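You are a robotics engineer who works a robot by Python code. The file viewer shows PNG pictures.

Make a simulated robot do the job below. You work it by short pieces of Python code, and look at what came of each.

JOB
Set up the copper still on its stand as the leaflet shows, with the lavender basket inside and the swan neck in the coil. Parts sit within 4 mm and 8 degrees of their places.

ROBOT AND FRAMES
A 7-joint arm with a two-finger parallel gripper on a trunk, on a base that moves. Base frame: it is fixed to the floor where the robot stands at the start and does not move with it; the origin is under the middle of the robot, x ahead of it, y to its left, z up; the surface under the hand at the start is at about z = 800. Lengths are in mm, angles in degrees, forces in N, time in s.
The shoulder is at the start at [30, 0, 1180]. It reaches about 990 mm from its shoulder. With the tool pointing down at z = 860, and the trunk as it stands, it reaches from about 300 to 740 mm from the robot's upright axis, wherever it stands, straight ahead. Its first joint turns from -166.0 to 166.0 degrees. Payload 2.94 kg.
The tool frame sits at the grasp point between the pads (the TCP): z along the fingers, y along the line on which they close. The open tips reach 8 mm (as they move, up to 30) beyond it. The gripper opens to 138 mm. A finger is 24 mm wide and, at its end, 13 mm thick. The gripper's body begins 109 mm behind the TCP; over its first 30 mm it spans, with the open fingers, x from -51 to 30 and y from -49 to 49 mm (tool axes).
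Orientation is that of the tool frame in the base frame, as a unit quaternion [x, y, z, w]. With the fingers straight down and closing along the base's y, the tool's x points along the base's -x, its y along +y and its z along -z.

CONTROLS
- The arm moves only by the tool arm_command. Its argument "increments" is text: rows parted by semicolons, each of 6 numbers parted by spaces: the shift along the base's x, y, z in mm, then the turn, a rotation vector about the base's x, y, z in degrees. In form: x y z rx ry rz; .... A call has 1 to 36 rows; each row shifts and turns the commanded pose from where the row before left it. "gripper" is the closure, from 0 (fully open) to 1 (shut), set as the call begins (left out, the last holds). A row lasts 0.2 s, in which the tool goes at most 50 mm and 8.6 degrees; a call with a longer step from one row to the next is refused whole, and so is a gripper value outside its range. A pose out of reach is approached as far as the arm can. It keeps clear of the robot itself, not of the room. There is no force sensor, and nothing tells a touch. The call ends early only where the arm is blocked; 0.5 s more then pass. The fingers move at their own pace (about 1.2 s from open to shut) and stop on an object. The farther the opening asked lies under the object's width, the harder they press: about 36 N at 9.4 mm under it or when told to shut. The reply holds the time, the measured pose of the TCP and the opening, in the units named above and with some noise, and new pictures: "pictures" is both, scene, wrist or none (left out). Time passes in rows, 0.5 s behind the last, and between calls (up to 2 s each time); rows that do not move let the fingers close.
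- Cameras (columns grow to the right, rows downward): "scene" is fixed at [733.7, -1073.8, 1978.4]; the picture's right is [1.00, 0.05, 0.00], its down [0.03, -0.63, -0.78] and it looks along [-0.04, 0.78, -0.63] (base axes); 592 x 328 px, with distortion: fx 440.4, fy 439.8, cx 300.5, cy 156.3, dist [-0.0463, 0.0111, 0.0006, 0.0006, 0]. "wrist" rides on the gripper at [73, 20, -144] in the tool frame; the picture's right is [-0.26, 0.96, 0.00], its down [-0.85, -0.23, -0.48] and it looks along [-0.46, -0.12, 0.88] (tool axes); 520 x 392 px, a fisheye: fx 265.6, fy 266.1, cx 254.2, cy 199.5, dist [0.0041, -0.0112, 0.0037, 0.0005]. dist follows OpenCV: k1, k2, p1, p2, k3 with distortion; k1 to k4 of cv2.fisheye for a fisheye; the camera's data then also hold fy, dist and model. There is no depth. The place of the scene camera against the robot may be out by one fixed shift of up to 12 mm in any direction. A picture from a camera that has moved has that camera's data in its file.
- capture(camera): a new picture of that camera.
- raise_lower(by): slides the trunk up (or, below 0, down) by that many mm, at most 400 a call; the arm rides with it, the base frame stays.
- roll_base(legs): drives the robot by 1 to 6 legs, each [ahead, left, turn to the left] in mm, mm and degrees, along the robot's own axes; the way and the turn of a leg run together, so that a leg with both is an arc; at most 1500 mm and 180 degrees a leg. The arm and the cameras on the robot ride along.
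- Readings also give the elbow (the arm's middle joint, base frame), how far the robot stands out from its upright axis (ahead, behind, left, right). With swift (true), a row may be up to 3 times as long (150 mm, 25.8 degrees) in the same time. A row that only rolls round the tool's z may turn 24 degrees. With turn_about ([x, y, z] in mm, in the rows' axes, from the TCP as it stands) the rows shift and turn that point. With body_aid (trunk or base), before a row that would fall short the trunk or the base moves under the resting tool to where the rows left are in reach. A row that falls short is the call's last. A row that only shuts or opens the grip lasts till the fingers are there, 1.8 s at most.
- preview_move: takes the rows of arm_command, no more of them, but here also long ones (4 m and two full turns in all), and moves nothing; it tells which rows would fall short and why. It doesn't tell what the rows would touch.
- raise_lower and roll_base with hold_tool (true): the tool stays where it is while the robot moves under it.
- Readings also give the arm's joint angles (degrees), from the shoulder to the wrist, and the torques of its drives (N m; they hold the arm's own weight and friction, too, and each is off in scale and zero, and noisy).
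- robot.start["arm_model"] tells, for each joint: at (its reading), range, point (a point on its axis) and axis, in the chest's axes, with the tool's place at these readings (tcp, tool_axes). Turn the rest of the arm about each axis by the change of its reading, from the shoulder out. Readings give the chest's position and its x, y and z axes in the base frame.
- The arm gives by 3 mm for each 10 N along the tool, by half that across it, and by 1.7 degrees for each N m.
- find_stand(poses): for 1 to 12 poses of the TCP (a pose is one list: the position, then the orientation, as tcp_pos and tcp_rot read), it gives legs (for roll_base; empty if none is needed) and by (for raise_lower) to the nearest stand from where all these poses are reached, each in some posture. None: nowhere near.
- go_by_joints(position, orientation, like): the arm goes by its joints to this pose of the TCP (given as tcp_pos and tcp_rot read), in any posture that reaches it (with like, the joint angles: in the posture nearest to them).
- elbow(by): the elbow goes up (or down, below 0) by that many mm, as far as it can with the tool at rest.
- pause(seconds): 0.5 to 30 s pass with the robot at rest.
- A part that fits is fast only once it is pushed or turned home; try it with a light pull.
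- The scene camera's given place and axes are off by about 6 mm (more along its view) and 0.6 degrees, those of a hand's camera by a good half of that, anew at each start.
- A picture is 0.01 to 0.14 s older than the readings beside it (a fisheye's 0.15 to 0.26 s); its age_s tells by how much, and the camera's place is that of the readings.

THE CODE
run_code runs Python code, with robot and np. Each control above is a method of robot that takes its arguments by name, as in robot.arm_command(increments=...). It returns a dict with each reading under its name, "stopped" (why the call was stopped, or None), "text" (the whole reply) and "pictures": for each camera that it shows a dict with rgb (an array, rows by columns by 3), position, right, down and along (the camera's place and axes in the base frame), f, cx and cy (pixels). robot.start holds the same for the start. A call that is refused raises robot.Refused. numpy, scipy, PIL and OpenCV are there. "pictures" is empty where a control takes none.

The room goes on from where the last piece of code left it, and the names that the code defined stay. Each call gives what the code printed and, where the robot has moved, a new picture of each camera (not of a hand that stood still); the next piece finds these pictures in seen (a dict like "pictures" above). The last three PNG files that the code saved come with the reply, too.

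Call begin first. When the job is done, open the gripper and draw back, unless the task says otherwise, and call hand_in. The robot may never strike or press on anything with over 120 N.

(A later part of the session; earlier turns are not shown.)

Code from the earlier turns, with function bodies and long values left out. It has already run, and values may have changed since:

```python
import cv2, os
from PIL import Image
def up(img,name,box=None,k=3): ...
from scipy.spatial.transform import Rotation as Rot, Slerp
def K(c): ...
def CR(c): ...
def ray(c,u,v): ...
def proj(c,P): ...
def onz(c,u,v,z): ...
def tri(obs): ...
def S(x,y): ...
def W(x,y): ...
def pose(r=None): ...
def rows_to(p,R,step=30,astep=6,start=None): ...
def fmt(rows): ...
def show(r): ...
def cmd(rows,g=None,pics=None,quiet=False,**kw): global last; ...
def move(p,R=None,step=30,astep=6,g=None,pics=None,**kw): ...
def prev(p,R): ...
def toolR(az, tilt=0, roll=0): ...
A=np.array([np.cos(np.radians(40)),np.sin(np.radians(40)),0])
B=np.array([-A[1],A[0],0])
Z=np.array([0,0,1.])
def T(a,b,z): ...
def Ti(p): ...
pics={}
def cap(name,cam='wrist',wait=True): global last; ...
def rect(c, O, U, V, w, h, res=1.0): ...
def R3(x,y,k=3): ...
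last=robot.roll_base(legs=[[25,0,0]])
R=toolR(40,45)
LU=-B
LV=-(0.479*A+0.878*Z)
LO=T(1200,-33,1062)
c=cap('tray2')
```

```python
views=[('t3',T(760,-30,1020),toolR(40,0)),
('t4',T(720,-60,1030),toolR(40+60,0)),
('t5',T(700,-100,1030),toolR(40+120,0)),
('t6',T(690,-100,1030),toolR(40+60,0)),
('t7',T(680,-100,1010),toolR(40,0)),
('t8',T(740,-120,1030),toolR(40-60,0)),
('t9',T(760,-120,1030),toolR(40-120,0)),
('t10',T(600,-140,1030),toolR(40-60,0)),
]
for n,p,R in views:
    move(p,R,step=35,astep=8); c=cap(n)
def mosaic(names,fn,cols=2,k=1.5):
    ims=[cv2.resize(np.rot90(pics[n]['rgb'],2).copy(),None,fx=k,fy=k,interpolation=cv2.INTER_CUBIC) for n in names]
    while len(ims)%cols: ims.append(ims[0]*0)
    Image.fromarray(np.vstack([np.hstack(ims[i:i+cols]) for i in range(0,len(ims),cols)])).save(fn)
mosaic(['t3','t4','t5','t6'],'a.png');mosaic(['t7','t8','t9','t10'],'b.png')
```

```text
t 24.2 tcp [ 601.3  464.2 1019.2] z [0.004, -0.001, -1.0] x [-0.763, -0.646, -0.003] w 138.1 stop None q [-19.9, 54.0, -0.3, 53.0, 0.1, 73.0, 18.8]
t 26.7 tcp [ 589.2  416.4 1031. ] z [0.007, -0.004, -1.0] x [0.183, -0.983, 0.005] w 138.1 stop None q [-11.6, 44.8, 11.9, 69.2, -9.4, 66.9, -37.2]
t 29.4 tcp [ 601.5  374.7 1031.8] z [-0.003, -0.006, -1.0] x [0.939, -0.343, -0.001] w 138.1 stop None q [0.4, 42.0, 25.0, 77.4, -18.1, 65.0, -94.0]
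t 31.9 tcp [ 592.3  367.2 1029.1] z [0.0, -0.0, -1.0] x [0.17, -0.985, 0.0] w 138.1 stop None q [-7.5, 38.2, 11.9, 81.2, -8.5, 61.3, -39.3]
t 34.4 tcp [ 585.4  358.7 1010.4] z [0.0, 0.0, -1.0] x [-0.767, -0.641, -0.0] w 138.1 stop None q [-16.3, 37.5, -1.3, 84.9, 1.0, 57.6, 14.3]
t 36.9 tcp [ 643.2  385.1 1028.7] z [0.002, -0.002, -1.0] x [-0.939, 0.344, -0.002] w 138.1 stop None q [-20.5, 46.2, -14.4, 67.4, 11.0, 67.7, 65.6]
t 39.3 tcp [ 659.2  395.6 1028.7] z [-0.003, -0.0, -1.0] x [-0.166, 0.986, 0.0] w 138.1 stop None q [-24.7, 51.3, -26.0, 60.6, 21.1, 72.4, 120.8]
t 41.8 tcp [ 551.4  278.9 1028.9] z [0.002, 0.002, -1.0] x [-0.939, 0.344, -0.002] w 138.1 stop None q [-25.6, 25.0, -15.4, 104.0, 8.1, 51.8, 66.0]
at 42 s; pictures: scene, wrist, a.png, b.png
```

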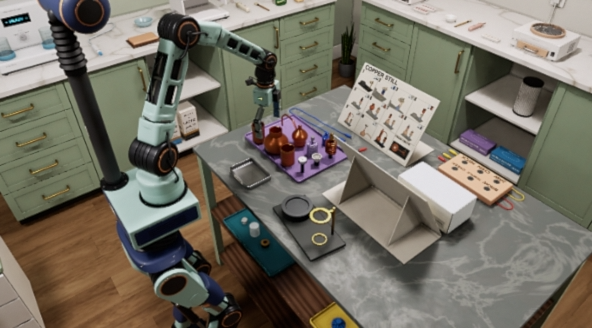

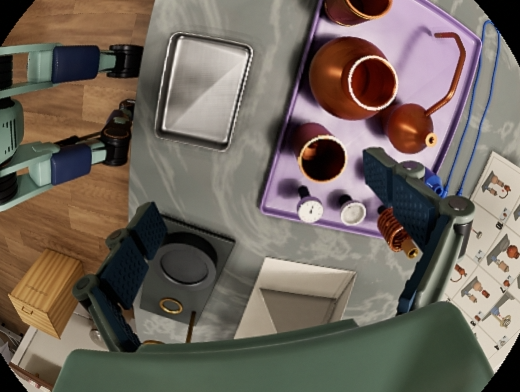

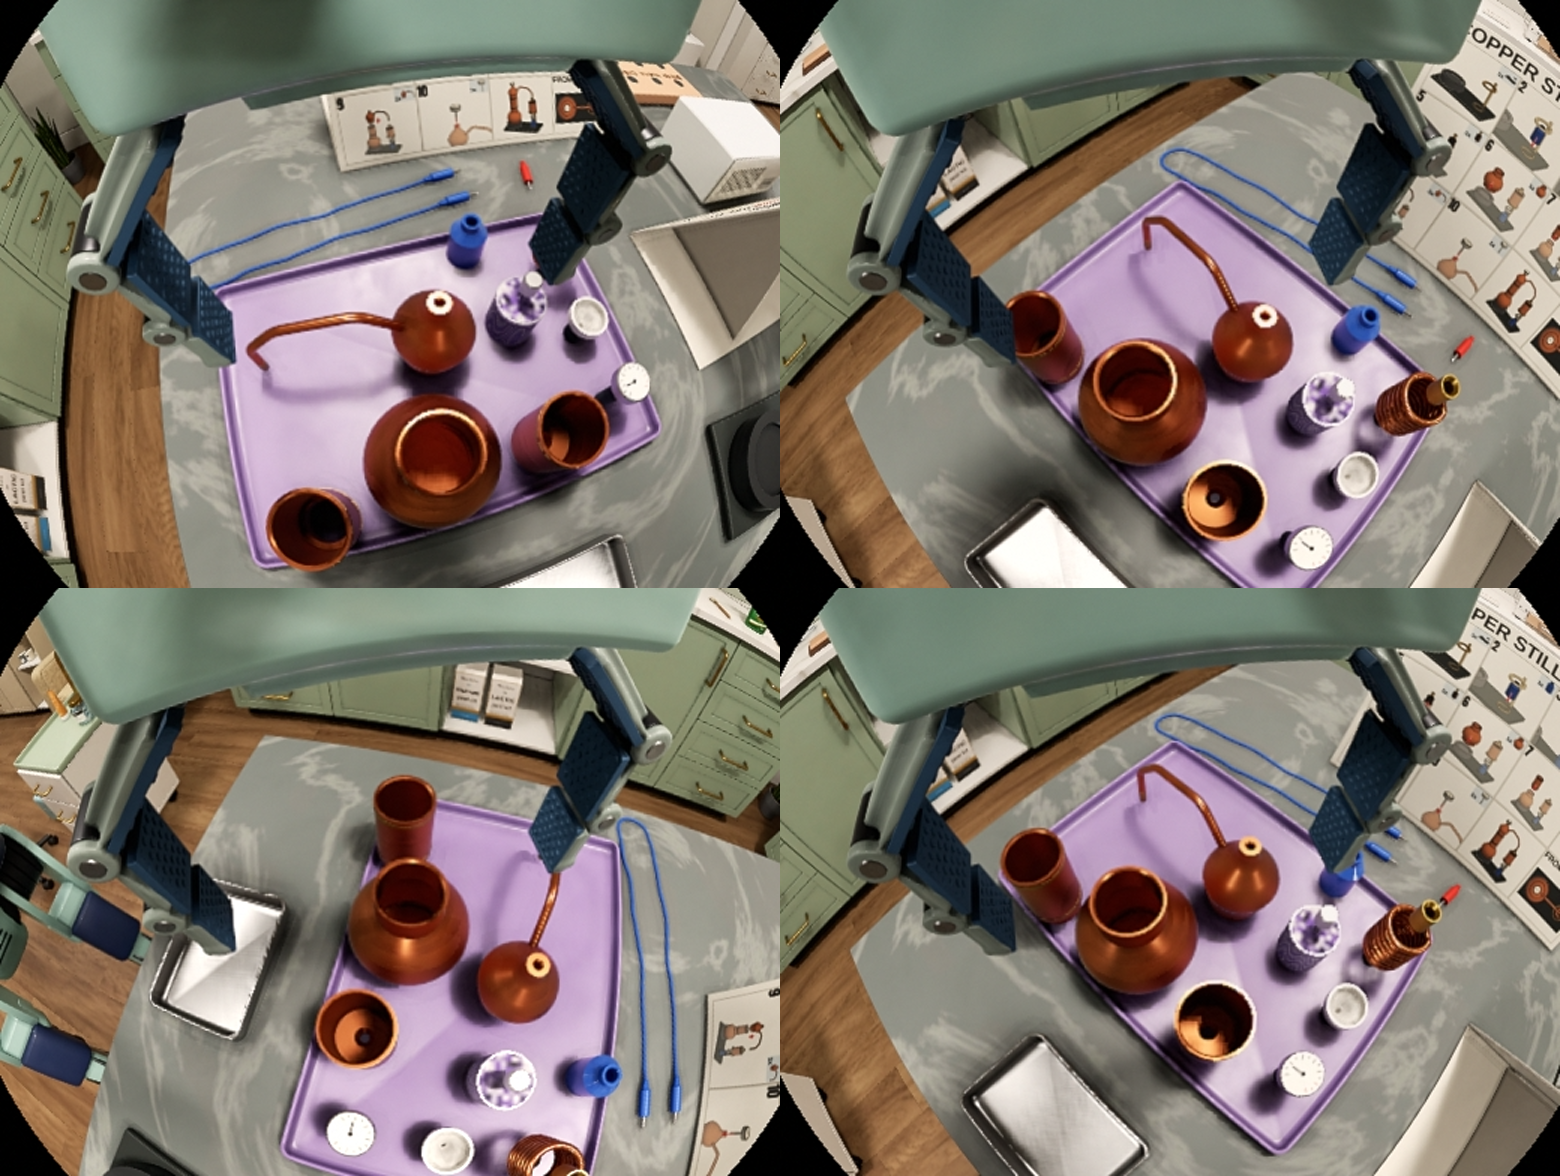

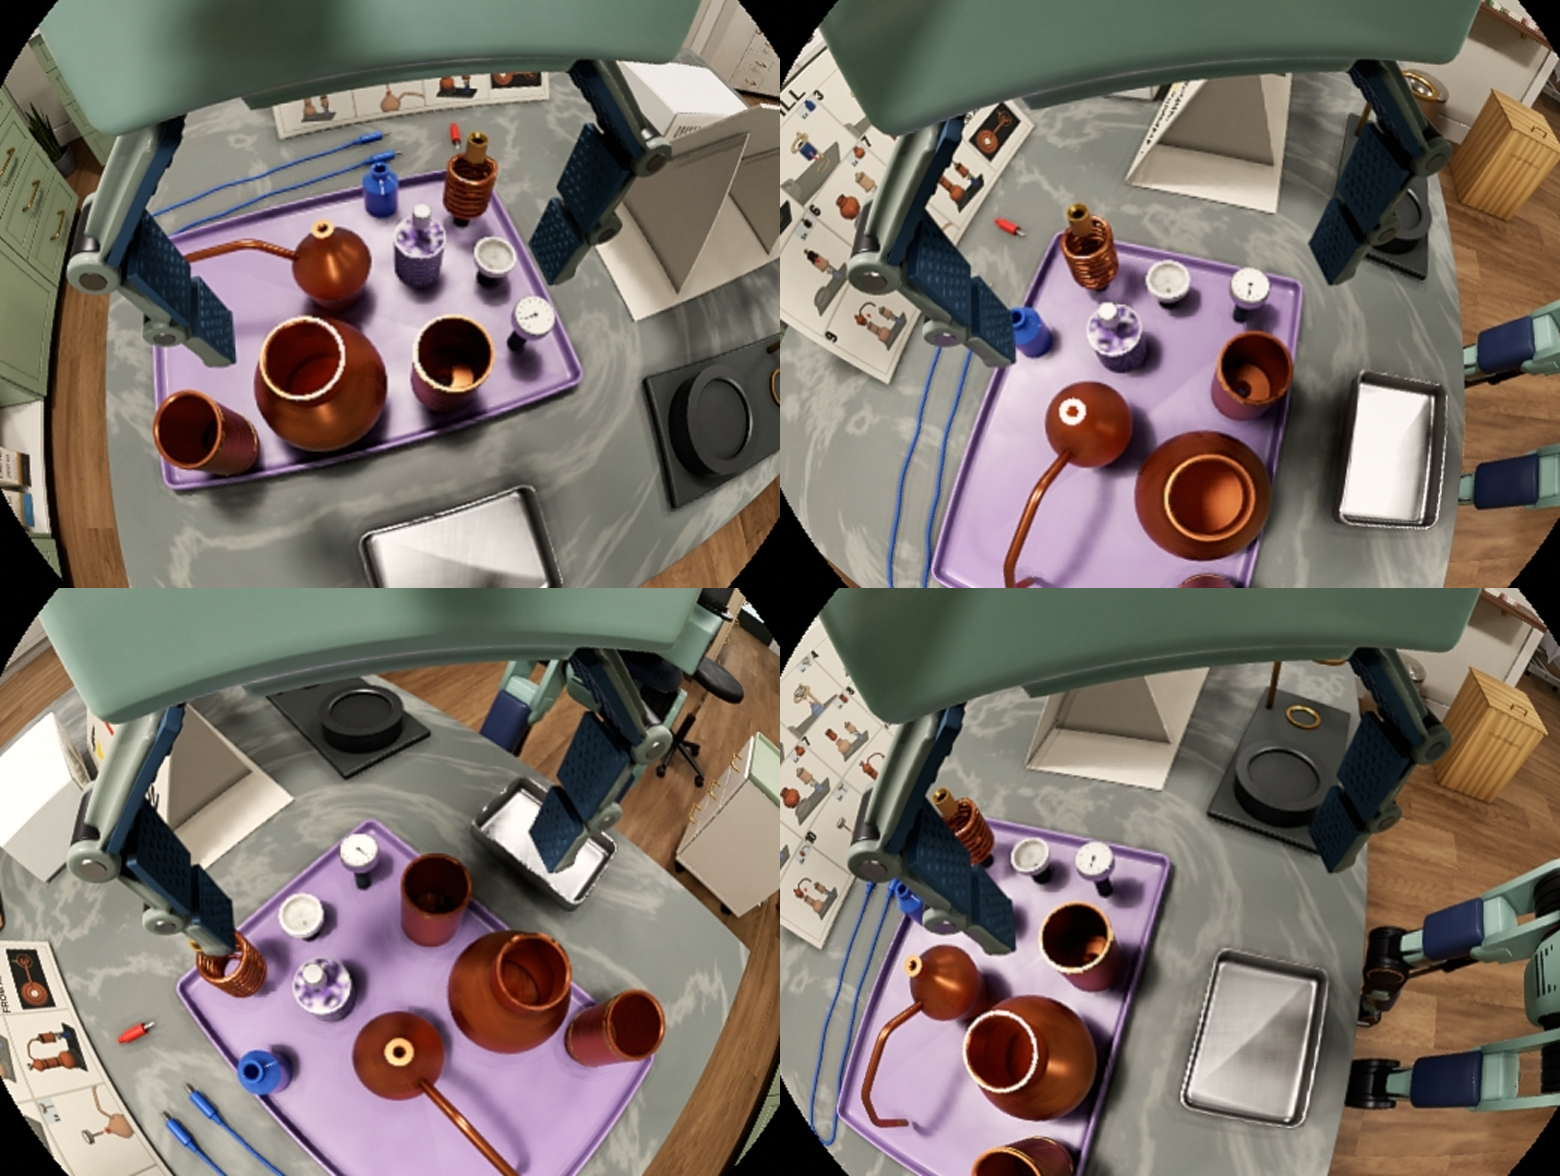

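```python
views=[('s1',T(530,-380,1030),toolR(40-60,0)),
('s2',T(530,-500,1040),toolR(40-90,0)),
('s3',T(540,-540,1030),toolR(40-30,0)),
('s4',T(560,-540,1030),toolR(40,0)),
('s5',T(540,-450,1030),toolR(40+50,0)),
('s6',T(540,-400,1000),toolR(40,0)),
]
for n,p,R in views:
    move(p,R,step=35,astep=8); c=cap(n)
mosaic(['s1','s2','s3','s4','s5','s6'],'a.png')
```

```text
t 44.2 tcp [ 650.7   47.4 1029. ] z [0.001, 0.006, -1.0] x [-0.939, 0.343, 0.001] w 138.1 stop None q [-0.7, 17.4, -22.4, 116.3, 9.2, 47.8, 32.5]
t 46.1 tcp [ 726.   -41.9 1043.6] z [-0.005, 0.003, -1.0] x [-0.645, 0.764, 0.005] w 138.1 stop None q [8.4, 24.8, -30.0, 104.5, 15.1, 54.9, 44.2]
t 48.5 tcp [ 760.8  -66.2 1028.8] z [-0.006, -0.003, -1.0] x [-0.984, -0.175, 0.006] w 138.1 stop None q [22.8, 28.7, -16.5, 98.3, 9.5, 54.6, -13.7]
t 50.2 tcp [ 777.5  -53.2 1029. ] z [-0.003, 0.003, -1.0] x [-0.762, -0.647, 0.0] w 138.1 stop None q [27.3, 30.4, -9.4, 94.4, 5.9, 56.0, -39.7]
t 52.6 tcp [ 699.7    2.4 1029.3] z [0.001, 0.001, -1.0] x [0.004, -1.0, -0.001] w 138.1 stop None q [28.2, 20.7, 2.3, 109.5, -0.9, 49.6, -76.5]
t 54.8 tcp [ 671.7   42.4 1001.9] z [-0.002, -0.001, -1.0] x [-0.77, -0.638, 0.002] w 138.1 stop None q [14.9, 21.7, -6.5, 113.9, 3.4, 44.7, -23.9]
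at 55 s; pictures: scene, wrist, a.png
```

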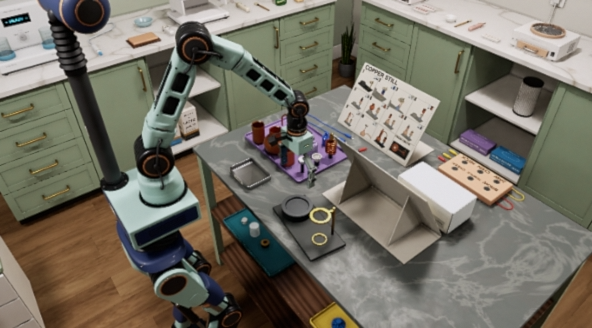

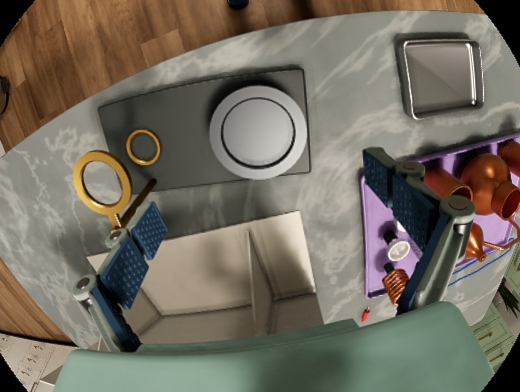

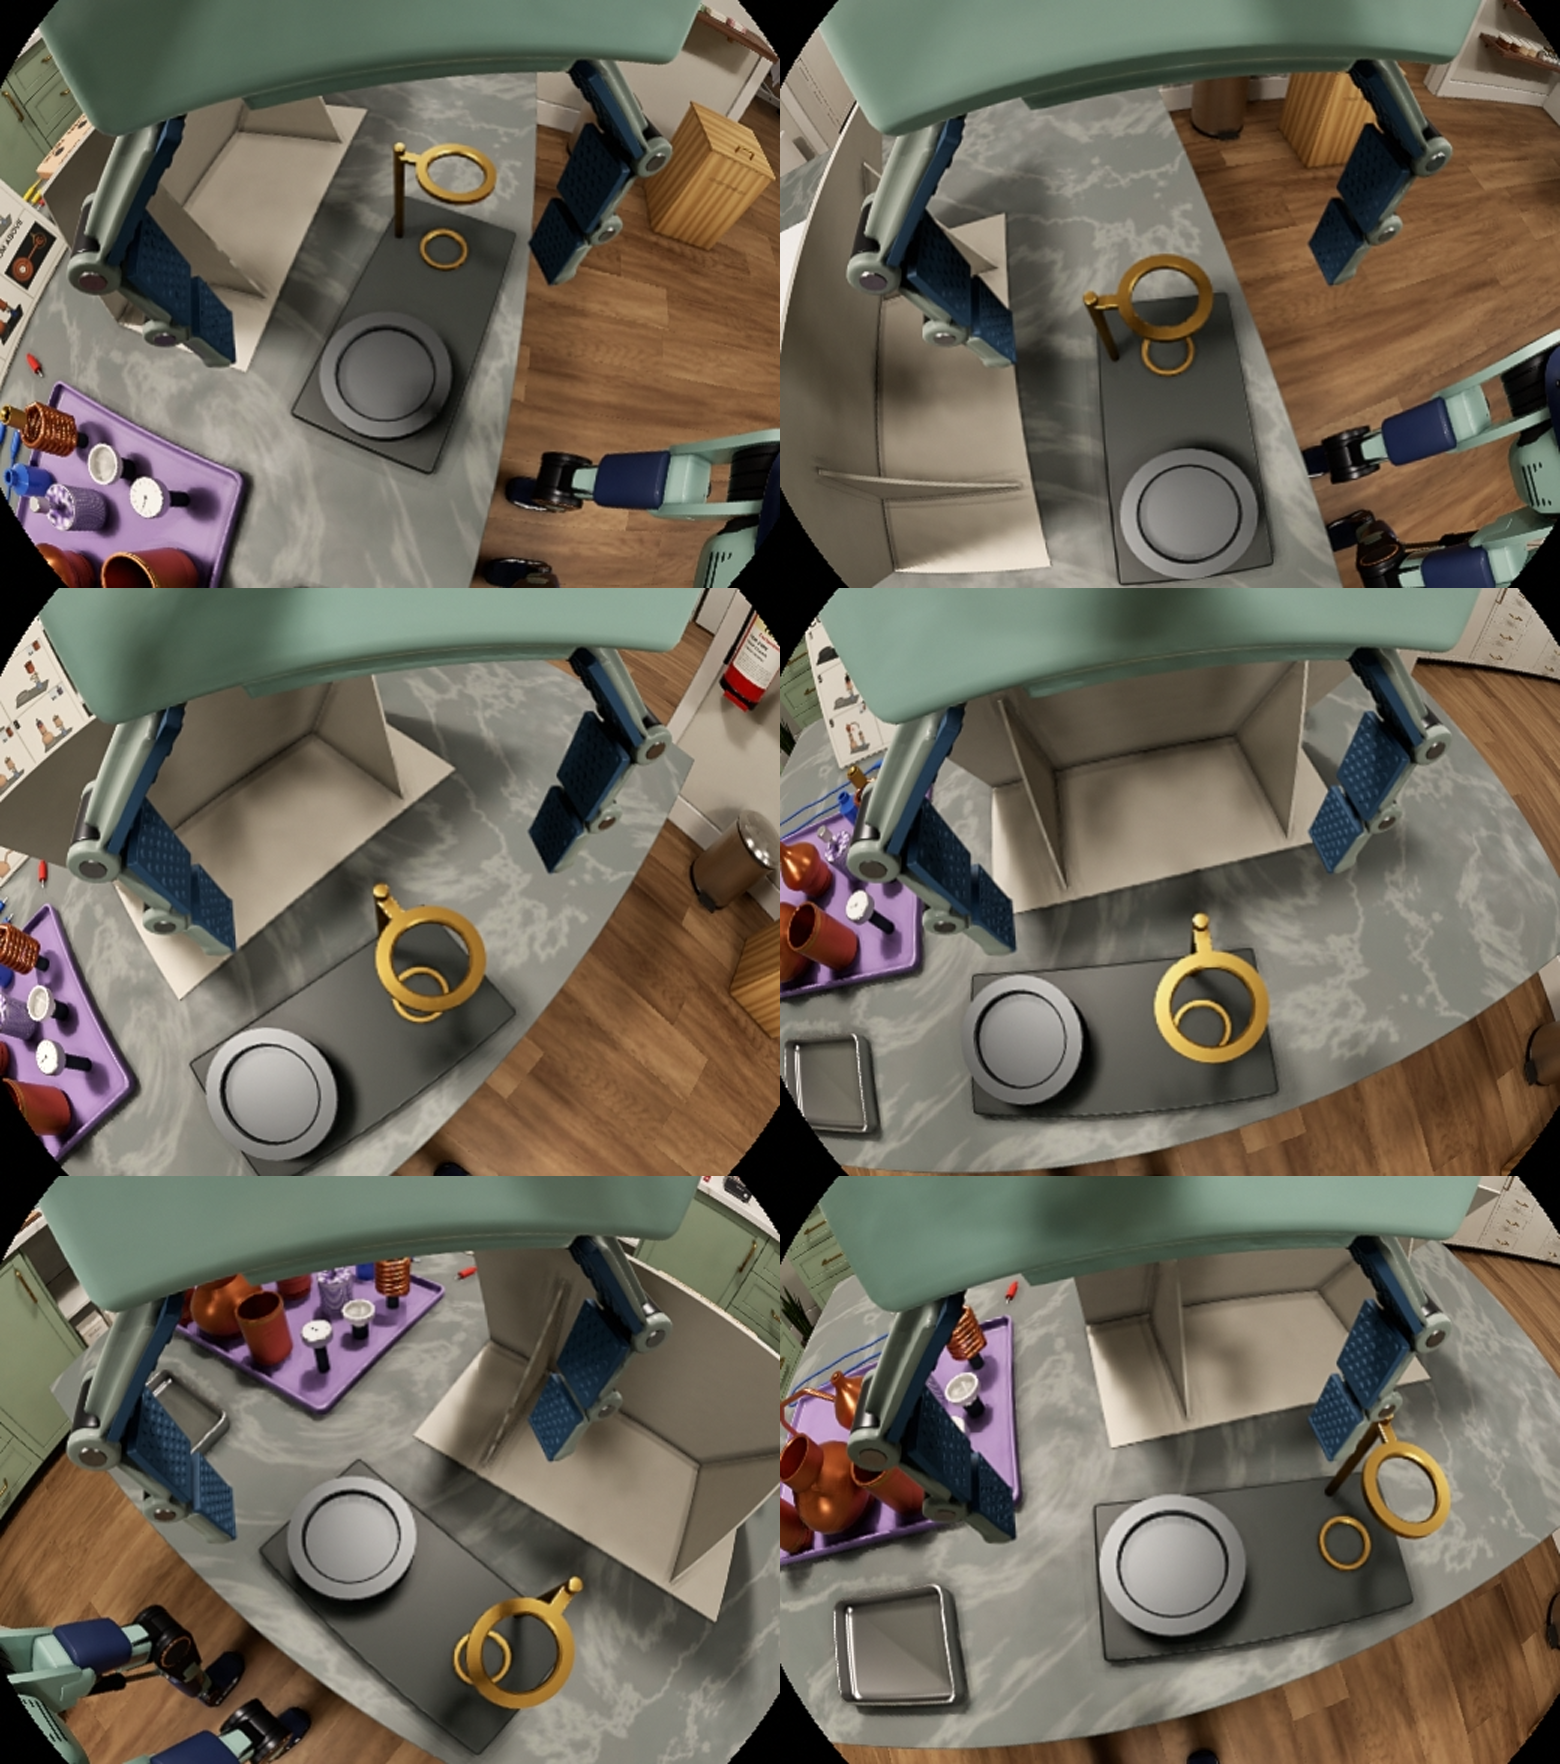

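```python
r=robot.capture(camera='wrist'); print(r.keys()); print(r['text'])
np.set_printoptions(precision=2,suppress=True,linewidth=160)
for i in range(5):
    r=robot.capture(camera='wrist'); c=r['pictures']['wrist']
    print(r.get('tcp_pos'),r.get('tcp_rot'),c['position'],np.round(c['along'],4).tolist(),np.round(c['right'],4).tolist())
for n,c in pics.items():
    if 'tcp' in c:
        p,R=c['tcp']; print(n,R.inv().apply(c['position']-p),np.round(R.inv().apply(c['along']),3).tolist(),np.round(R.inv().apply(c['right']),3).tolist())
```

```text
dict_keys(['stopped', 'text', 'taken', 'pictures'])
taken
None None [ 604.3    8.  1146.9] [0.4288, 0.1998, -0.881] [-0.4184, 0.9083, 0.0023]
None None [ 604.3    8.  1146.9] [0.4288, 0.1998, -0.881] [-0.4184, 0.9083, 0.0023]
None None [ 604.3    8.  1146.9] [0.4288, 0.1998, -0.881] [-0.4184, 0.9083, 0.0023]
None None [ 604.3    8.  1146.9] [0.4288, 0.1998, -0.881] [-0.4184, 0.9083, 0.0023]
None None [ 604.3    8.  1146.9] [0.4288, 0.1998, -0.881] [-0.4184, 0.9083, 0.0023]
leaf0 [  72.24   18.33 -143.74] [-0.459, -0.125, 0.879] [-0.262, 0.965, 0.001]
leaf1 [  73.82   18.63 -144.37] [-0.461, -0.122, 0.879] [-0.263, 0.965, -0.003]
leaf2 [  72.28   18.53 -146.55] [-0.46, -0.125, 0.879] [-0.262, 0.965, 0.001]
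tray1 [  72.29   19.52 -144.35] [-0.458, -0.124, 0.88] [-0.262, 0.965, 0.0]
tray2 [  74.29   18.6  -147.14] [-0.46, -0.123, 0.879] [-0.261, 0.965, -0.001]
t3 [  74.28   19.56 -144.11] [-0.46, -0.126, 0.879] [-0.261, 0.965, 0.002]
t4 [  71.37   19.3  -144.65] [-0.46, -0.123, 0.879] [-0.259, 0.966, -0.0]
t5 [  71.57   20.89 -143.47] [-0.457, -0.126, 0.88] [-0.264, 0.964, 0.001]
t6 [  75.25   20.02 -144.54] [-0.459, -0.122, 0.88] [-0.261, 0.965, -0.003]
t7 [  73.93   20.08 -144.15] [-0.459, -0.127, 0.879] [-0.264, 0.964, 0.001]
t8 [  71.55   18.31 -145.07] [-0.459, -0.127, 0.879] [-0.264, 0.965, 0.002]
t9 [  73.38   20.3  -145.44] [-0.46, -0.124, 0.879] [-0.263, 0.965, -0.001]
t10 [  72.55   19.13 -144.34] [-0.46, -0.122, 0.879] [-0.261, 0.965, -0.003]
s1 [  73.48   19.52 -145.67] [-0.461, -0.124, 0.879] [-0.262, 0.965, -0.002]
s2 [  71.95   18.88 -144.37] [-0.46, -0.124, 0.879] [-0.26, 0.966, 0.0]
s3 [  72.57   19.62 -144.48] [-0.459, -0.123, 0.88] [-0.261, 0.965, -0.002]
s4 [  72.76   18.7  -144.17] [-0.46, -0.123, 0.88] [-0.26, 0.966, -0.001]
s5 [  73.04   19.39 -144.59] [-0.46, -0.123, 0.879] [-0.261, 0.965, -0.001]
s6 [  73.65   17.23 -144.92] [-0.456, -0.124, 0.881] [-0.263, 0.965, -0.0]
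at 55 s; pictures: none, as the robot has not moved
```

```python
for i in range(5):
    last=robot.pause(seconds=0.5); r=robot.capture(camera='wrist'); c=r['pictures']['wrist']
    print(last['tcp_pos'],last['tcp_rot'],c['position'],np.round(c['along'],4).tolist(),np.round(c['right'],4).tolist(),last['joint torques'])
names=[n for n in pics if n[0] in 'ts']
print(names)
# gripper mask (fixed pixels)
st=np.stack([pics[n]['rgb'].astype(float) for n in names])
gm=np.zeros((392,520),np.uint8)
cv2.fillPoly(gm,[np.array([[0,392],[40,392],[60,345],[100,340],[70,280],[100,228],[150,195],[172,225],[140,310],[150,338],[350,312],[392,308],[405,245],[358,190],[358,142],[425,155],[480,195],[450,298],[520,370],[520,392]])],255)
yy,xx=np.mgrid[:392,:520]; gm[np.hypot(xx-254,yy-199.5)>272]=255
sift=cv2.SIFT_create(contrastThreshold=0.008,edgeThreshold=12)
RO=T(1100,300,800); res=0.8
feats={}
for n in names:
    c=pics[n]
    im=rect(c,RO,-B,-A,1100,700,res); m=rect(dict(c,rgb=255-gm),RO,-B,-A,1100,700,res)
    m=cv2.erode((m>250).astype(np.uint8)*255,np.ones((11,11)))
    g=cv2.cvtColor(im,cv2.COLOR_RGB2GRAY)
    kp,de=sift.detectAndCompute(g,m)
    xy=np.array([k.pt for k in kp]); P=RO+xy[:,:1]*res*(-B)+xy[:,1:]*res*(-A)
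    feats[n]=(P,de,proj(c,P),np.array([k.size for k in kp]),im,m)
    print(n,len(kp))
Image.fromarray(feats['t7'][4]).save('a.png')
```

```text
[671.6, 42.4, 1002.0] [-0.342, 0.94, 0.001, -0.002] [ 604.2    8.  1147. ] [0.4286, 0.2, -0.881] [-0.4189, 0.9081, 0.0024] [-0.34, -14.02, -1.08, -7.94, 0.09, -0.05, 0.05]
[671.6, 42.4, 1002.0] [-0.342, 0.94, 0.001, -0.002] [ 604.2    8.  1147. ] [0.4287, 0.2, -0.881] [-0.4189, 0.9081, 0.0024] [-0.41, -13.83, -1.27, -7.85, 0.07, -0.03, 0.03]
[671.6, 42.4, 1002.0] [-0.342, 0.94, 0.001, -0.002] [ 604.2    8.  1147. ] [0.4286, 0.2, -0.881] [-0.4189, 0.9081, 0.0024] [-0.4, -13.9, -1.33, -7.89, 0.04, -0.04, 0.05]
[671.6, 42.4, 1002.0] [-0.342, 0.94, 0.001, -0.002] [ 604.2    8.  1147. ] [0.4286, 0.2, -0.881] [-0.4189, 0.9081, 0.0024] [-0.39, -14.15, -1.14, -7.94, 0.06, -0.03, 0.08]
[671.6, 42.4, 1002.0] [-0.342, 0.94, 0.001, -0.002] [ 604.2    8.  1147. ] [0.4286, 0.2, -0.881] [-0.4189, 0.9081, 0.0024] [-0.33, -13.95, -1.13, -7.94, 0.06, -0.03, 0.06]
['tray1', 'tray2', 't3', 't4', 't5', 't6', 't7', 't8', 't9', 't10', 's1', 's2', 's3', 's4', 's5', 's6']
tray1 2457
tray2 2947
t3 2893
t4 2629
t5 2262
t6 2734
t7 2960
t8 2393
t9 2736
t10 2167
s1 2215
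s2 1230
s3 1815
s4 1763
s5 1753
s6 2100
at 58 s; pictures: scene, wrist, a.png
```

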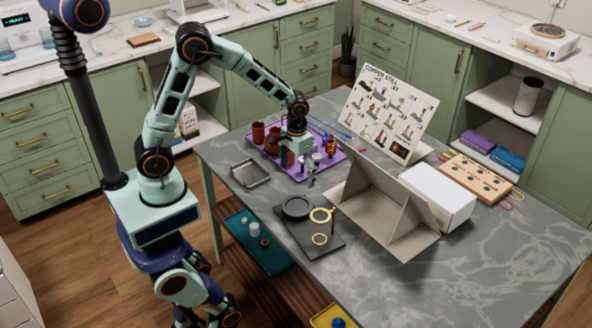

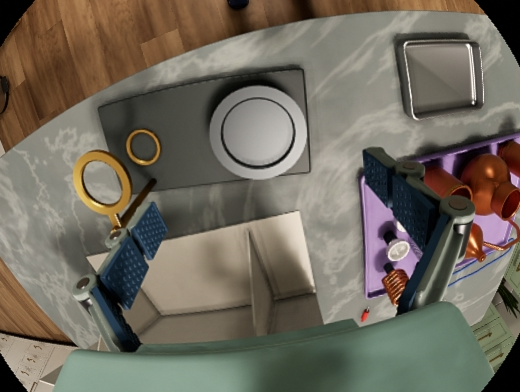

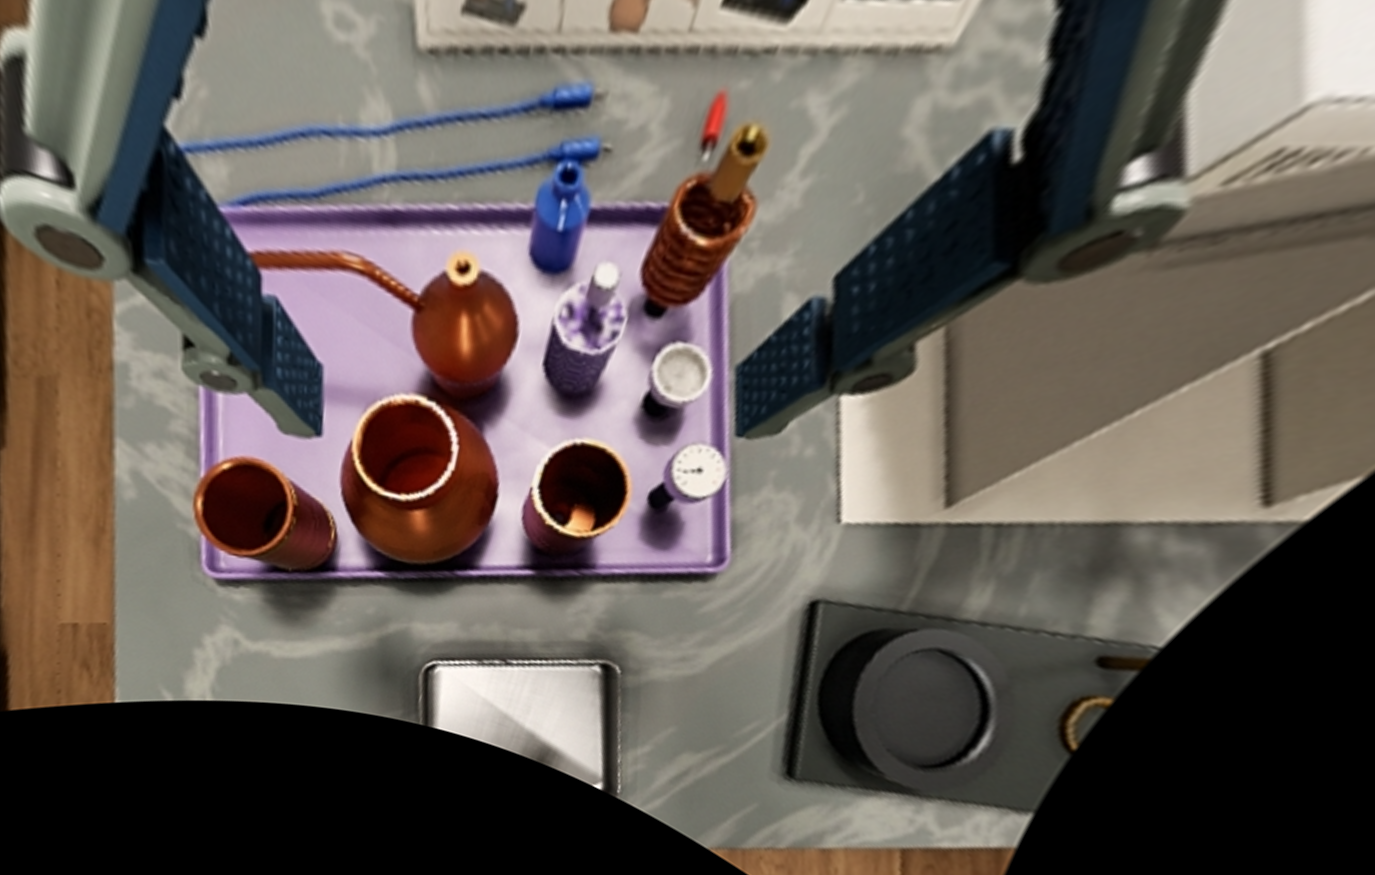

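```python
from scipy.optimize import least_squares
import itertools
def rays(c,uv):
    uv=np.atleast_2d(uv); x=(uv[:,0]-c['cx'])/c['f']; y=(uv[:,1]-c['cy'])/c['fy']; td=np.maximum(np.hypot(x,y),1e-9); t=td.copy(); k=c['dist']
    for i in range(15): t=td/(1+k[0]*t**2+k[1]*t**4+k[2]*t**6+k[3]*t**8)
    return np.stack([x/td*np.sin(t),y/td*np.sin(t),np.cos(t)],1)
M=[]
bf=cv2.BFMatcher()
for i,j in itertools.combinations(range(len(names)),2):
    a,b=feats[names[i]],feats[names[j]]
    D=np.linalg.norm(a[0][:,None]-b[0][None],axis=2)
    mask=(D<14).astype(np.uint8)
    ms=bf.knnMatch(a[1],b[1],k=2,mask=mask)
    for m in ms:
        if len(m) and m[0].distance<200 and (len(m)==1 or m[0].distance<0.7*m[1].distance):
            q,t=m[0].queryIdx,m[0].trainIdx
            if a[3][q]<25 and 0.8<a[3][q]/b[3][t]<1.25:
                u,v=a[2][q]; px=pics[names[i]]['rgb'][int(v),int(u)].astype(int)
                if px.max()-px.min()<25 and px.mean()>70 and 430<a[0][q]@A<1050 and a[0][q]@B<200: M.append((i,j,*a[2][q],*b[2][t]))
M=np.array(M); print(len(M))
I=M[:,0].astype(int);J=M[:,1].astype(int); c0=pics['t7']
d1=rays(c0,M[:,2:4]);d2=rays(c0,M[:,4:6])
Pn=np.array([pics[n]['position'] for n in names]); Rn=np.array([Rot.from_matrix(CR(pics[n]).T).as_matrix() for n in names])
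N=len(names)
def camposes(x,per=True):
    dR=Rot.from_rotvec(x[3:6],degrees=True).as_matrix()
    P=Pn+Rn@x[:3]; R=Rn@dR
    if per:
        e=x[7:].reshape(N,6); P=P+e[:,:3]; R=Rot.from_rotvec(e[:,3:],degrees=True).as_matrix()@R
    return P,R
def resid(x,per=True):
    P,R=camposes(x,per); z=x[6]
    a=np.einsum('nij,nj->ni',R[I],d1); b=np.einsum('nij,nj->ni',R[J],d2)
    ta=(z-P[I,2])/a[:,2]; tb=(z-P[J,2])/b[:,2]
    r=((P[I]+a*ta[:,None])-(P[J]+b*tb[:,None]))[:,:2]
    w=0.5*(ta/abs(a[:,2])+tb/abs(b[:,2]))/265
    r=(r/w[:,None]).ravel()/0.4
    if per: r=np.r_[r,(x[7:].reshape(N,6)/np.array([.8,.8,.8,.12,.12,.12])).ravel()]
    return r
o=least_squares(resid,np.r_[np.zeros(6),800],args=(False,),loss='cauchy',f_scale=1.5); print(o.x,np.median(abs(o.fun))*.4)
o2=least_squares(resid,np.r_[o.x,np.zeros(6*N)],loss='cauchy',f_scale=1.5); print(o2.x[:7],np.median(abs(o2.fun))*.4)
for n,e in zip(names,o2.x[7:].reshape(N,6)):
    c=pics[n];p,R=c['tcp']; print(n,e,p+R.apply([73,19.3,-144.7])-c['position'])
```

```text
8449
[ -0.46  -0.53   1.06  -0.06  -0.26  -0.2  800.92] 0.4559608733568885
[ -1.     0.2   -1.25  -0.13  -0.14  -0.24 802.91] 0.17223373859666036
tray1 [-0.06 -0.01  0.2   0.15 -0.06  0.05] [-0.47 -0.67 -0.05]
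tray2 [-0.06  0.48 -1.29  0.01  0.07  0.02] [ 0.55  1.36 -2.44]
t3 [-0.36  0.12  0.77  0.04  0.04  0.01] [1.15 0.63 0.59]
t4 [-0.41 -1.46  0.16  0.04 -0.05 -0.04] [ 0.29 -1.6   0.06]
t5 [ 0.57 -0.17  0.63  0.12  0.12  0.16] [1.89 1.01 1.21]
t6 [ 0.13  1.23  0.76 -0.01 -0.03 -0.01] [0.32 2.34 0.16]
t7 [ 0.83 -0.27 -0.    0.    0.13  0.04] [1.22 0.   0.55]
t8 [-0.19  0.68 -0.45  0.11  0.01  0.  ] [-1.02  1.42 -0.38]
t9 [-0.6  -1.07  0.43  0.1   0.    0.  ] [-0.92 -0.54 -0.74]
t10 [-0.07  0.04 -0.48 -0.    0.03  0.06] [-0.37  0.31  0.36]
s1 [-0.07 -0.59 -1.07  0.01  0.01  0.04] [ 0.38 -0.37 -0.97]
s2 [-0.04  0.32  0.21  0.04 -0.02 -0.19] [-0.35  1.07  0.33]
s3 [ 0.45 -0.15 -0.62 -0.08 -0.05 -0.  ] [-0.36 -0.39  0.22]
s4 [-0.88  0.07  0.26  0.   -0.01 -0.03] [-0.56  0.31  0.54]
s5 [ 0.47 -0.48  0.35 -0.03 -0.04 -0.07] [0.09 0.04 0.11]
s6 [ 0.29  1.25 -1.04 -0.03 -0.12 -0.08] [-0.84  2.01 -0.21]
at 58 s; pictures: none, as the robot has not moved
```

```python
CAL=o2.x[:6].copy(); ZT=o2.x[6]
P_,R_=camposes(o2.x)
def setpose(c,P,R):
    c.setdefault('raw',(c['position'].copy(),CR(c).T.copy()))
    c['position']=P.copy(); c['right'],c['down'],c['along']=R[:,0].copy(),R[:,1].copy(),R[:,2].copy()
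for i,n in enumerate(names): setpose(pics[n],P_[i],R_[i])
def mz(n,x,y,col=0,row=0,k=1.5): return (pics[n],)+R3(x-780*col,y-588*row,k)
def tt(n,obs):
    P,e=tri(obs); print(n,Ti(P),np.abs(np.array(e)).max()); return P
pt={}
pt['bottle']=tt('bottle',[mz('t3',471,220),mz('t4',1368,315,1),mz('t5',610,1076,0,1),mz('t7',384,170),mz('t9',255,1073,0,1)])
pt['head']=tt('head',[mz('t3',438,302),mz('t4',1264,317,1),mz('t5',538,964,0,1),mz('t7',322,229),mz('t9',399,1051,0,1),mz('t8',1072,411,1)])
pt['thermo']=tt('thermo',[mz('t3',634,382),mz('t4',1311,548,1),mz('t5',350,1133,0,1),mz('t7',535,315),mz('t9',358,850,0,1),mz('t8',1250,285,1)])
pt['funnel']=tt('funnel',[mz('t3',589,316),mz('t4',1356,474,1),mz('t5',447,1151,0,1),mz('t7',495,256),mz('t9',301,914,0,1),mz('t8',1168,280,1)])
pt['basket']=tt('basketknob',[mz('t3',534,279),mz('t4',1346,388,1),mz('t5',521,1080,0,1),mz('t7',422,212),mz('t9',313,973,0,1),mz('t8',1104,312,1)])
pt['coil']=tt('coil',[mz('t4',1450,383,1),mz('t6',1431,910,1,1),mz('t7',478,138),mz('t8',1078,211,1),mz('t10',940,795,1,1)])
pt['cup']=tt('cup',[mz('t3',573,430),mz('t4',1224,499,1),mz('t5',356,1027,0,1),mz('t7',453,353),mz('t9',437,885,0,1),mz('t8',1257,368,1)])
pt['pot']=tt('pot',[mz('t3',442,452),mz('t4',1135,379,1),mz('t5',411,892,0,1),mz('t7',303,357),mz('t9',533,971,0,1),mz('t8',1210,497,1)])
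pt['col']=tt('col',[mz('t3',310,530),mz('t5',404,800,0,1),mz('t6',1032,858,1,1),mz('t7',188,427),mz('t9',634,1025,0,1)])
pt['heat']=tt('heat',[mz('s1',386,374),mz('s2',1189,513,1),mz('s3',271,1094,0,1),mz('s4',1023,1040,1,1),mz('s5',351,1538,0,2),mz('s6',1172,1565,1,2)])
pt['hi']=tt('hi',[mz('s1',455,171),mz('s2',1165,295,1),mz('s3',430,957,0,1),mz('s4',1211,1006,1,1),mz('s5',520,1652,0,2),mz('s6',1407,1488,1,2)])
pt['lo']=tt('lo',[mz('s1',443,248),mz('s2',1168,351,1),mz('s3',420,994,0,1),mz('s4',1202,1026,1,1),mz('s5',481,1658,0,2),mz('s6',1344,1542,1,2)])
pt['rod']=tt('rod',[mz('s1',400,147),mz('s2',1090,298,1),mz('s3',381,890,0,1),mz('s4',1201,920,1,1),mz('s5',575,1584,0,2)])
pt['tip']=tt('tip',[mz('t3',268,368),mz('t4',1147,249,1),mz('t6',1142,801,1,1),mz('t10',908,1124,1,1)])
```

```text
bottle [ 894.02 -143.02  864.62] 2.7
head [800.1  -75.22 908.25] 0.9
thermo [ 699.89 -225.77  871.34] 0.3
funnel [ 774.91 -224.35  848.74] 0.6
basketknob [ 805.05 -158.58  897.57] 1.8
coil [ 849.01 -222.11  930.15] 1.5
cup [ 683.38 -146.34  887.67] 0.7
pot [697.55 -45.17 915.21] 0.6
col [668.73  48.71 900.32] 1.1
heat [ 542.3  -399.66  840.78] 0.6
hi [ 521.41 -552.25  938.97] 0.8
lo [ 521.61 -553.25  822.14] 1.0
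rod [ 572.64 -560.17  947.39] 0.5
tip [814.71  78.44 818.42] 0.9
at 58 s; pictures: none, as the robot has not moved
```

```python
def topview(c,P,half=50,res=0.25,grid=True):
    im=rect(c,P+half*A+half*B,-B,-A,2*half,2*half,res).copy()
    n=im.shape[0]
    if grid:
        for k in np.arange(-half,half+1,10):
            x=int(round((half+k)/res))
            cv2.line(im,(x,n//2-4),(x,n//2+4),(0,255,0),1); cv2.line(im,(n//2-4,x),(n//2+4,x),(0,255,0),1)
    return im
def grid(ims,fn,cols=4):
    ims=list(ims)
    while len(ims)%cols: ims.append(ims[0]*0)
    Image.fromarray(np.vstack([np.hstack(ims[i:i+cols]) for i in range(0,len(ims),cols)])).save(fn)
L=[('hi','s4'),('hi','s3'),('lo','s6'),('lo','s1'),('heat','s6'),('cup','tray2'),('pot','t3'),('col','t3'),('funnel','tray2'),('thermo','tray2'),('bottle','t9'),('coil','tray2')]
grid([topview(pics[v],pt[n],60,0.3) for n,v in L],'a.png')
def sideview(c,P,z0,z1,half=50,res=0.25):
    d=P-c['position']; d[2]=0; d/=np.linalg.norm(d); U=np.array([d[1],-d[0],0])
    O=np.array([P[0],P[1],z1])-half*U
    im=rect(c,O,U,-Z,2*half,z1-z0,res).copy(); n=im.shape[1]
    for z in np.arange(np.ceil(z0/10)*10,z1,10):
        y=int(round((z1-z)/res)); cv2.line(im,(n//2-4,y),(n//2+4,y),(0,255,0),1); cv2.putText(im,str(int(z)),(2,y+4),0,0.4,(0,255,0),1)
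    for k in np.arange(-half,half+1,10):
        x=int(round((half+k)/res)); cv2.line(im,(x,0),(x,8),(0,255,0),1)
    return im
L=[('bottle','tray1'),('funnel','s5'),('thermo','s5'),('coil','s5'),('basket','tray1'),('cup','s5'),('head','tray1'),('col','t5')]
grid([sideview(pics[v],pt[n],780,950,50,0.25) for n,v in L],'b.png')
```

```text
at 58 s; pictures: a.png, b.png
```

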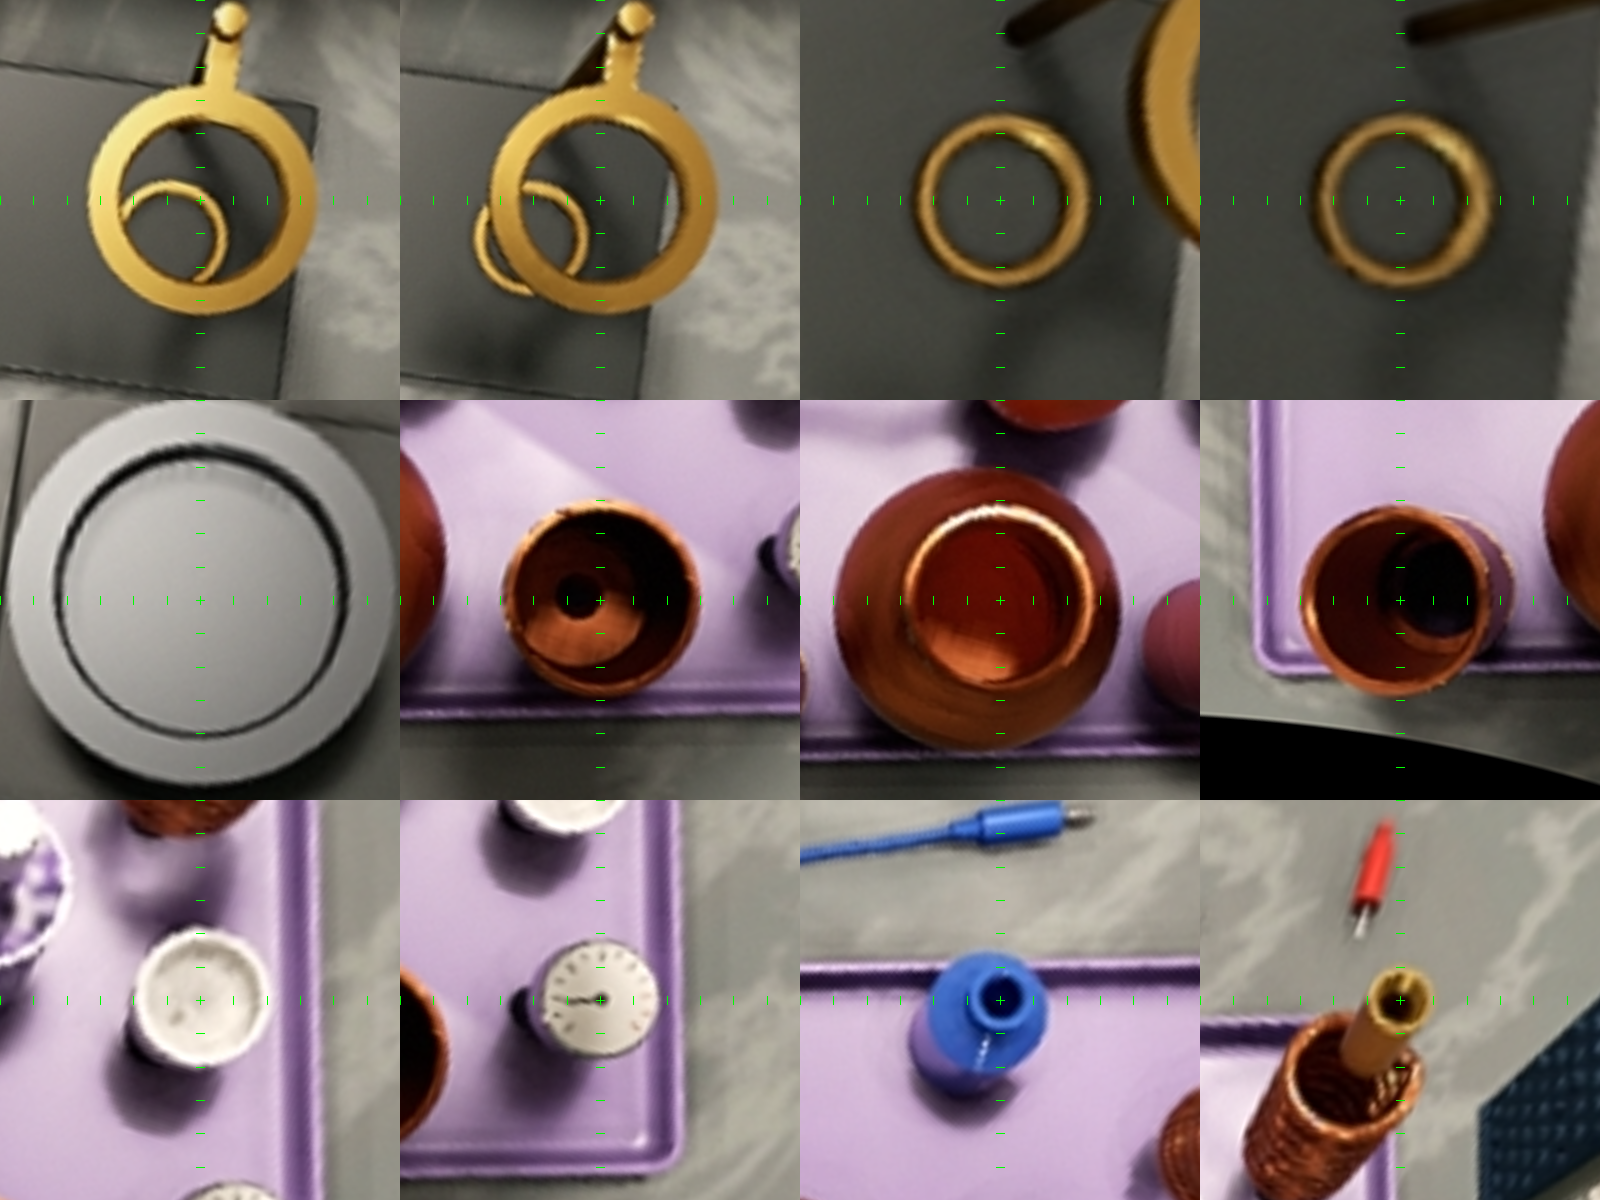

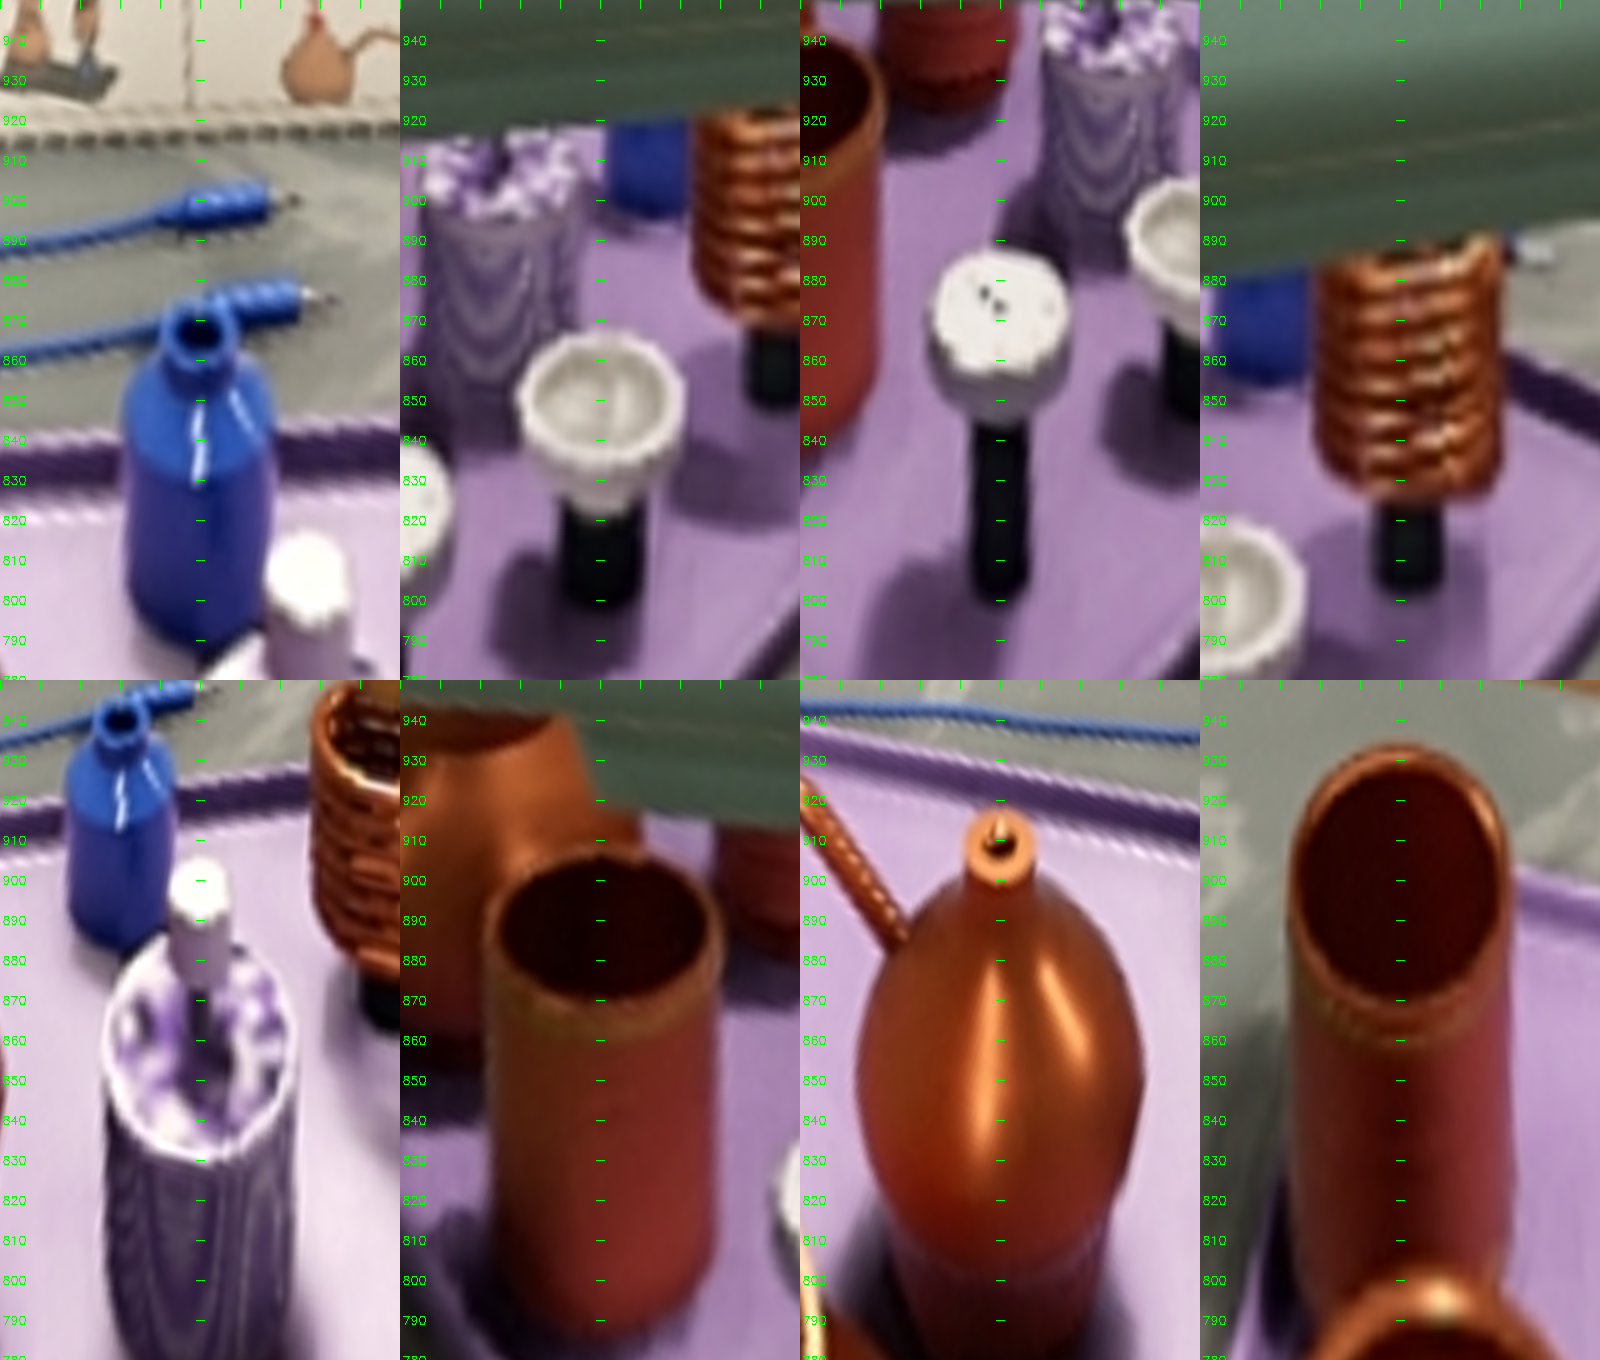

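```python
def cap(name,cam='wrist',wait=True):
    global last
    if wait: last=robot.pause(seconds=0.5)
    r=robot.capture(camera=cam); c=r['pictures'][cam]; c['tcp']=pose(last); c['w']=last['width']; c['tq']=last['joint torques']; pics[name]=c
    if cam=='wrist':
        R=Rot.from_matrix(CR(c).T).as_matrix()
        setpose(c,c['position']+R@CAL[:3],R@Rot.from_rotvec(CAL[3:],degrees=True).as_matrix())
    return c
def grip(g,n=1): return cmd([np.zeros(6)]*n,g)
move(T(520,-300,1050),toolR(40,0))
for g in [0.4,0.6,0.72,0.86,1.0]:
    grip(g); c=cap('g%d'%(g*100)); print(g,c['w'])
    if g in (0.72,): cap('gs',cam='scene')
ims=[cv2.resize(np.rot90(pics[n]['rgb'],2)[20:290,100:400].copy(),None,fx=2.6,fy=2.6,interpolation=cv2.INTER_CUBIC) for n in ['g40','g72','g86','g100']]
grid(ims,'a.png',2)
up(pics['gs']['rgb'],'b.png',(230,70,330,200),8)
```

```text
t 59.1 tcp [ 590.3  102.3 1049.5] z [-0.002, -0.001, -1.0] x [-0.766, -0.643, 0.002] w 138.1 stop None q [4.5, 10.5, -3.6, 120.4, 0.8, 49.1, -9.3]
t 60.0 tcp [ 589.9  102.4 1049.7] z [-0.004, 0.001, -1.0] x [-0.766, -0.643, 0.003] w 82.5 stop None q [4.6, 10.5, -3.6, 120.4, 0.9, 49.2, -9.4]
0.4 82.5
t 61.3 tcp [ 589.9  102.4 1049.7] z [-0.004, -0.001, -1.0] x [-0.766, -0.643, 0.004] w 55.1 stop None q [4.6, 10.5, -3.6, 120.4, 0.9, 49.2, -9.4]
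0.6 55.1
t 62.4 tcp [ 589.9  102.4 1049.7] z [-0.004, -0.001, -1.0] x [-0.766, -0.643, 0.004] w 38.7 stop None q [4.6, 10.5, -3.6, 120.4, 0.9, 49.2, -9.4]
0.72 38.7
t 64.0 tcp [ 590.   102.4 1049.8] z [-0.004, -0.001, -1.0] x [-0.766, -0.643, 0.004] w 19.7 stop None q [4.6, 10.5, -3.6, 120.4, 0.9, 49.2, -9.4]
0.86 19.7
t 65.1 tcp [ 589.9  102.4 1049.7] z [-0.004, -0.001, -1.0] x [-0.766, -0.643, 0.004] w 0.0 stop None q [4.6, 10.5, -3.6, 120.4, 0.9, 49.2, -9.4]
1.0 0.0
at 66 s; pictures: scene, wrist, a.png, b.png
```

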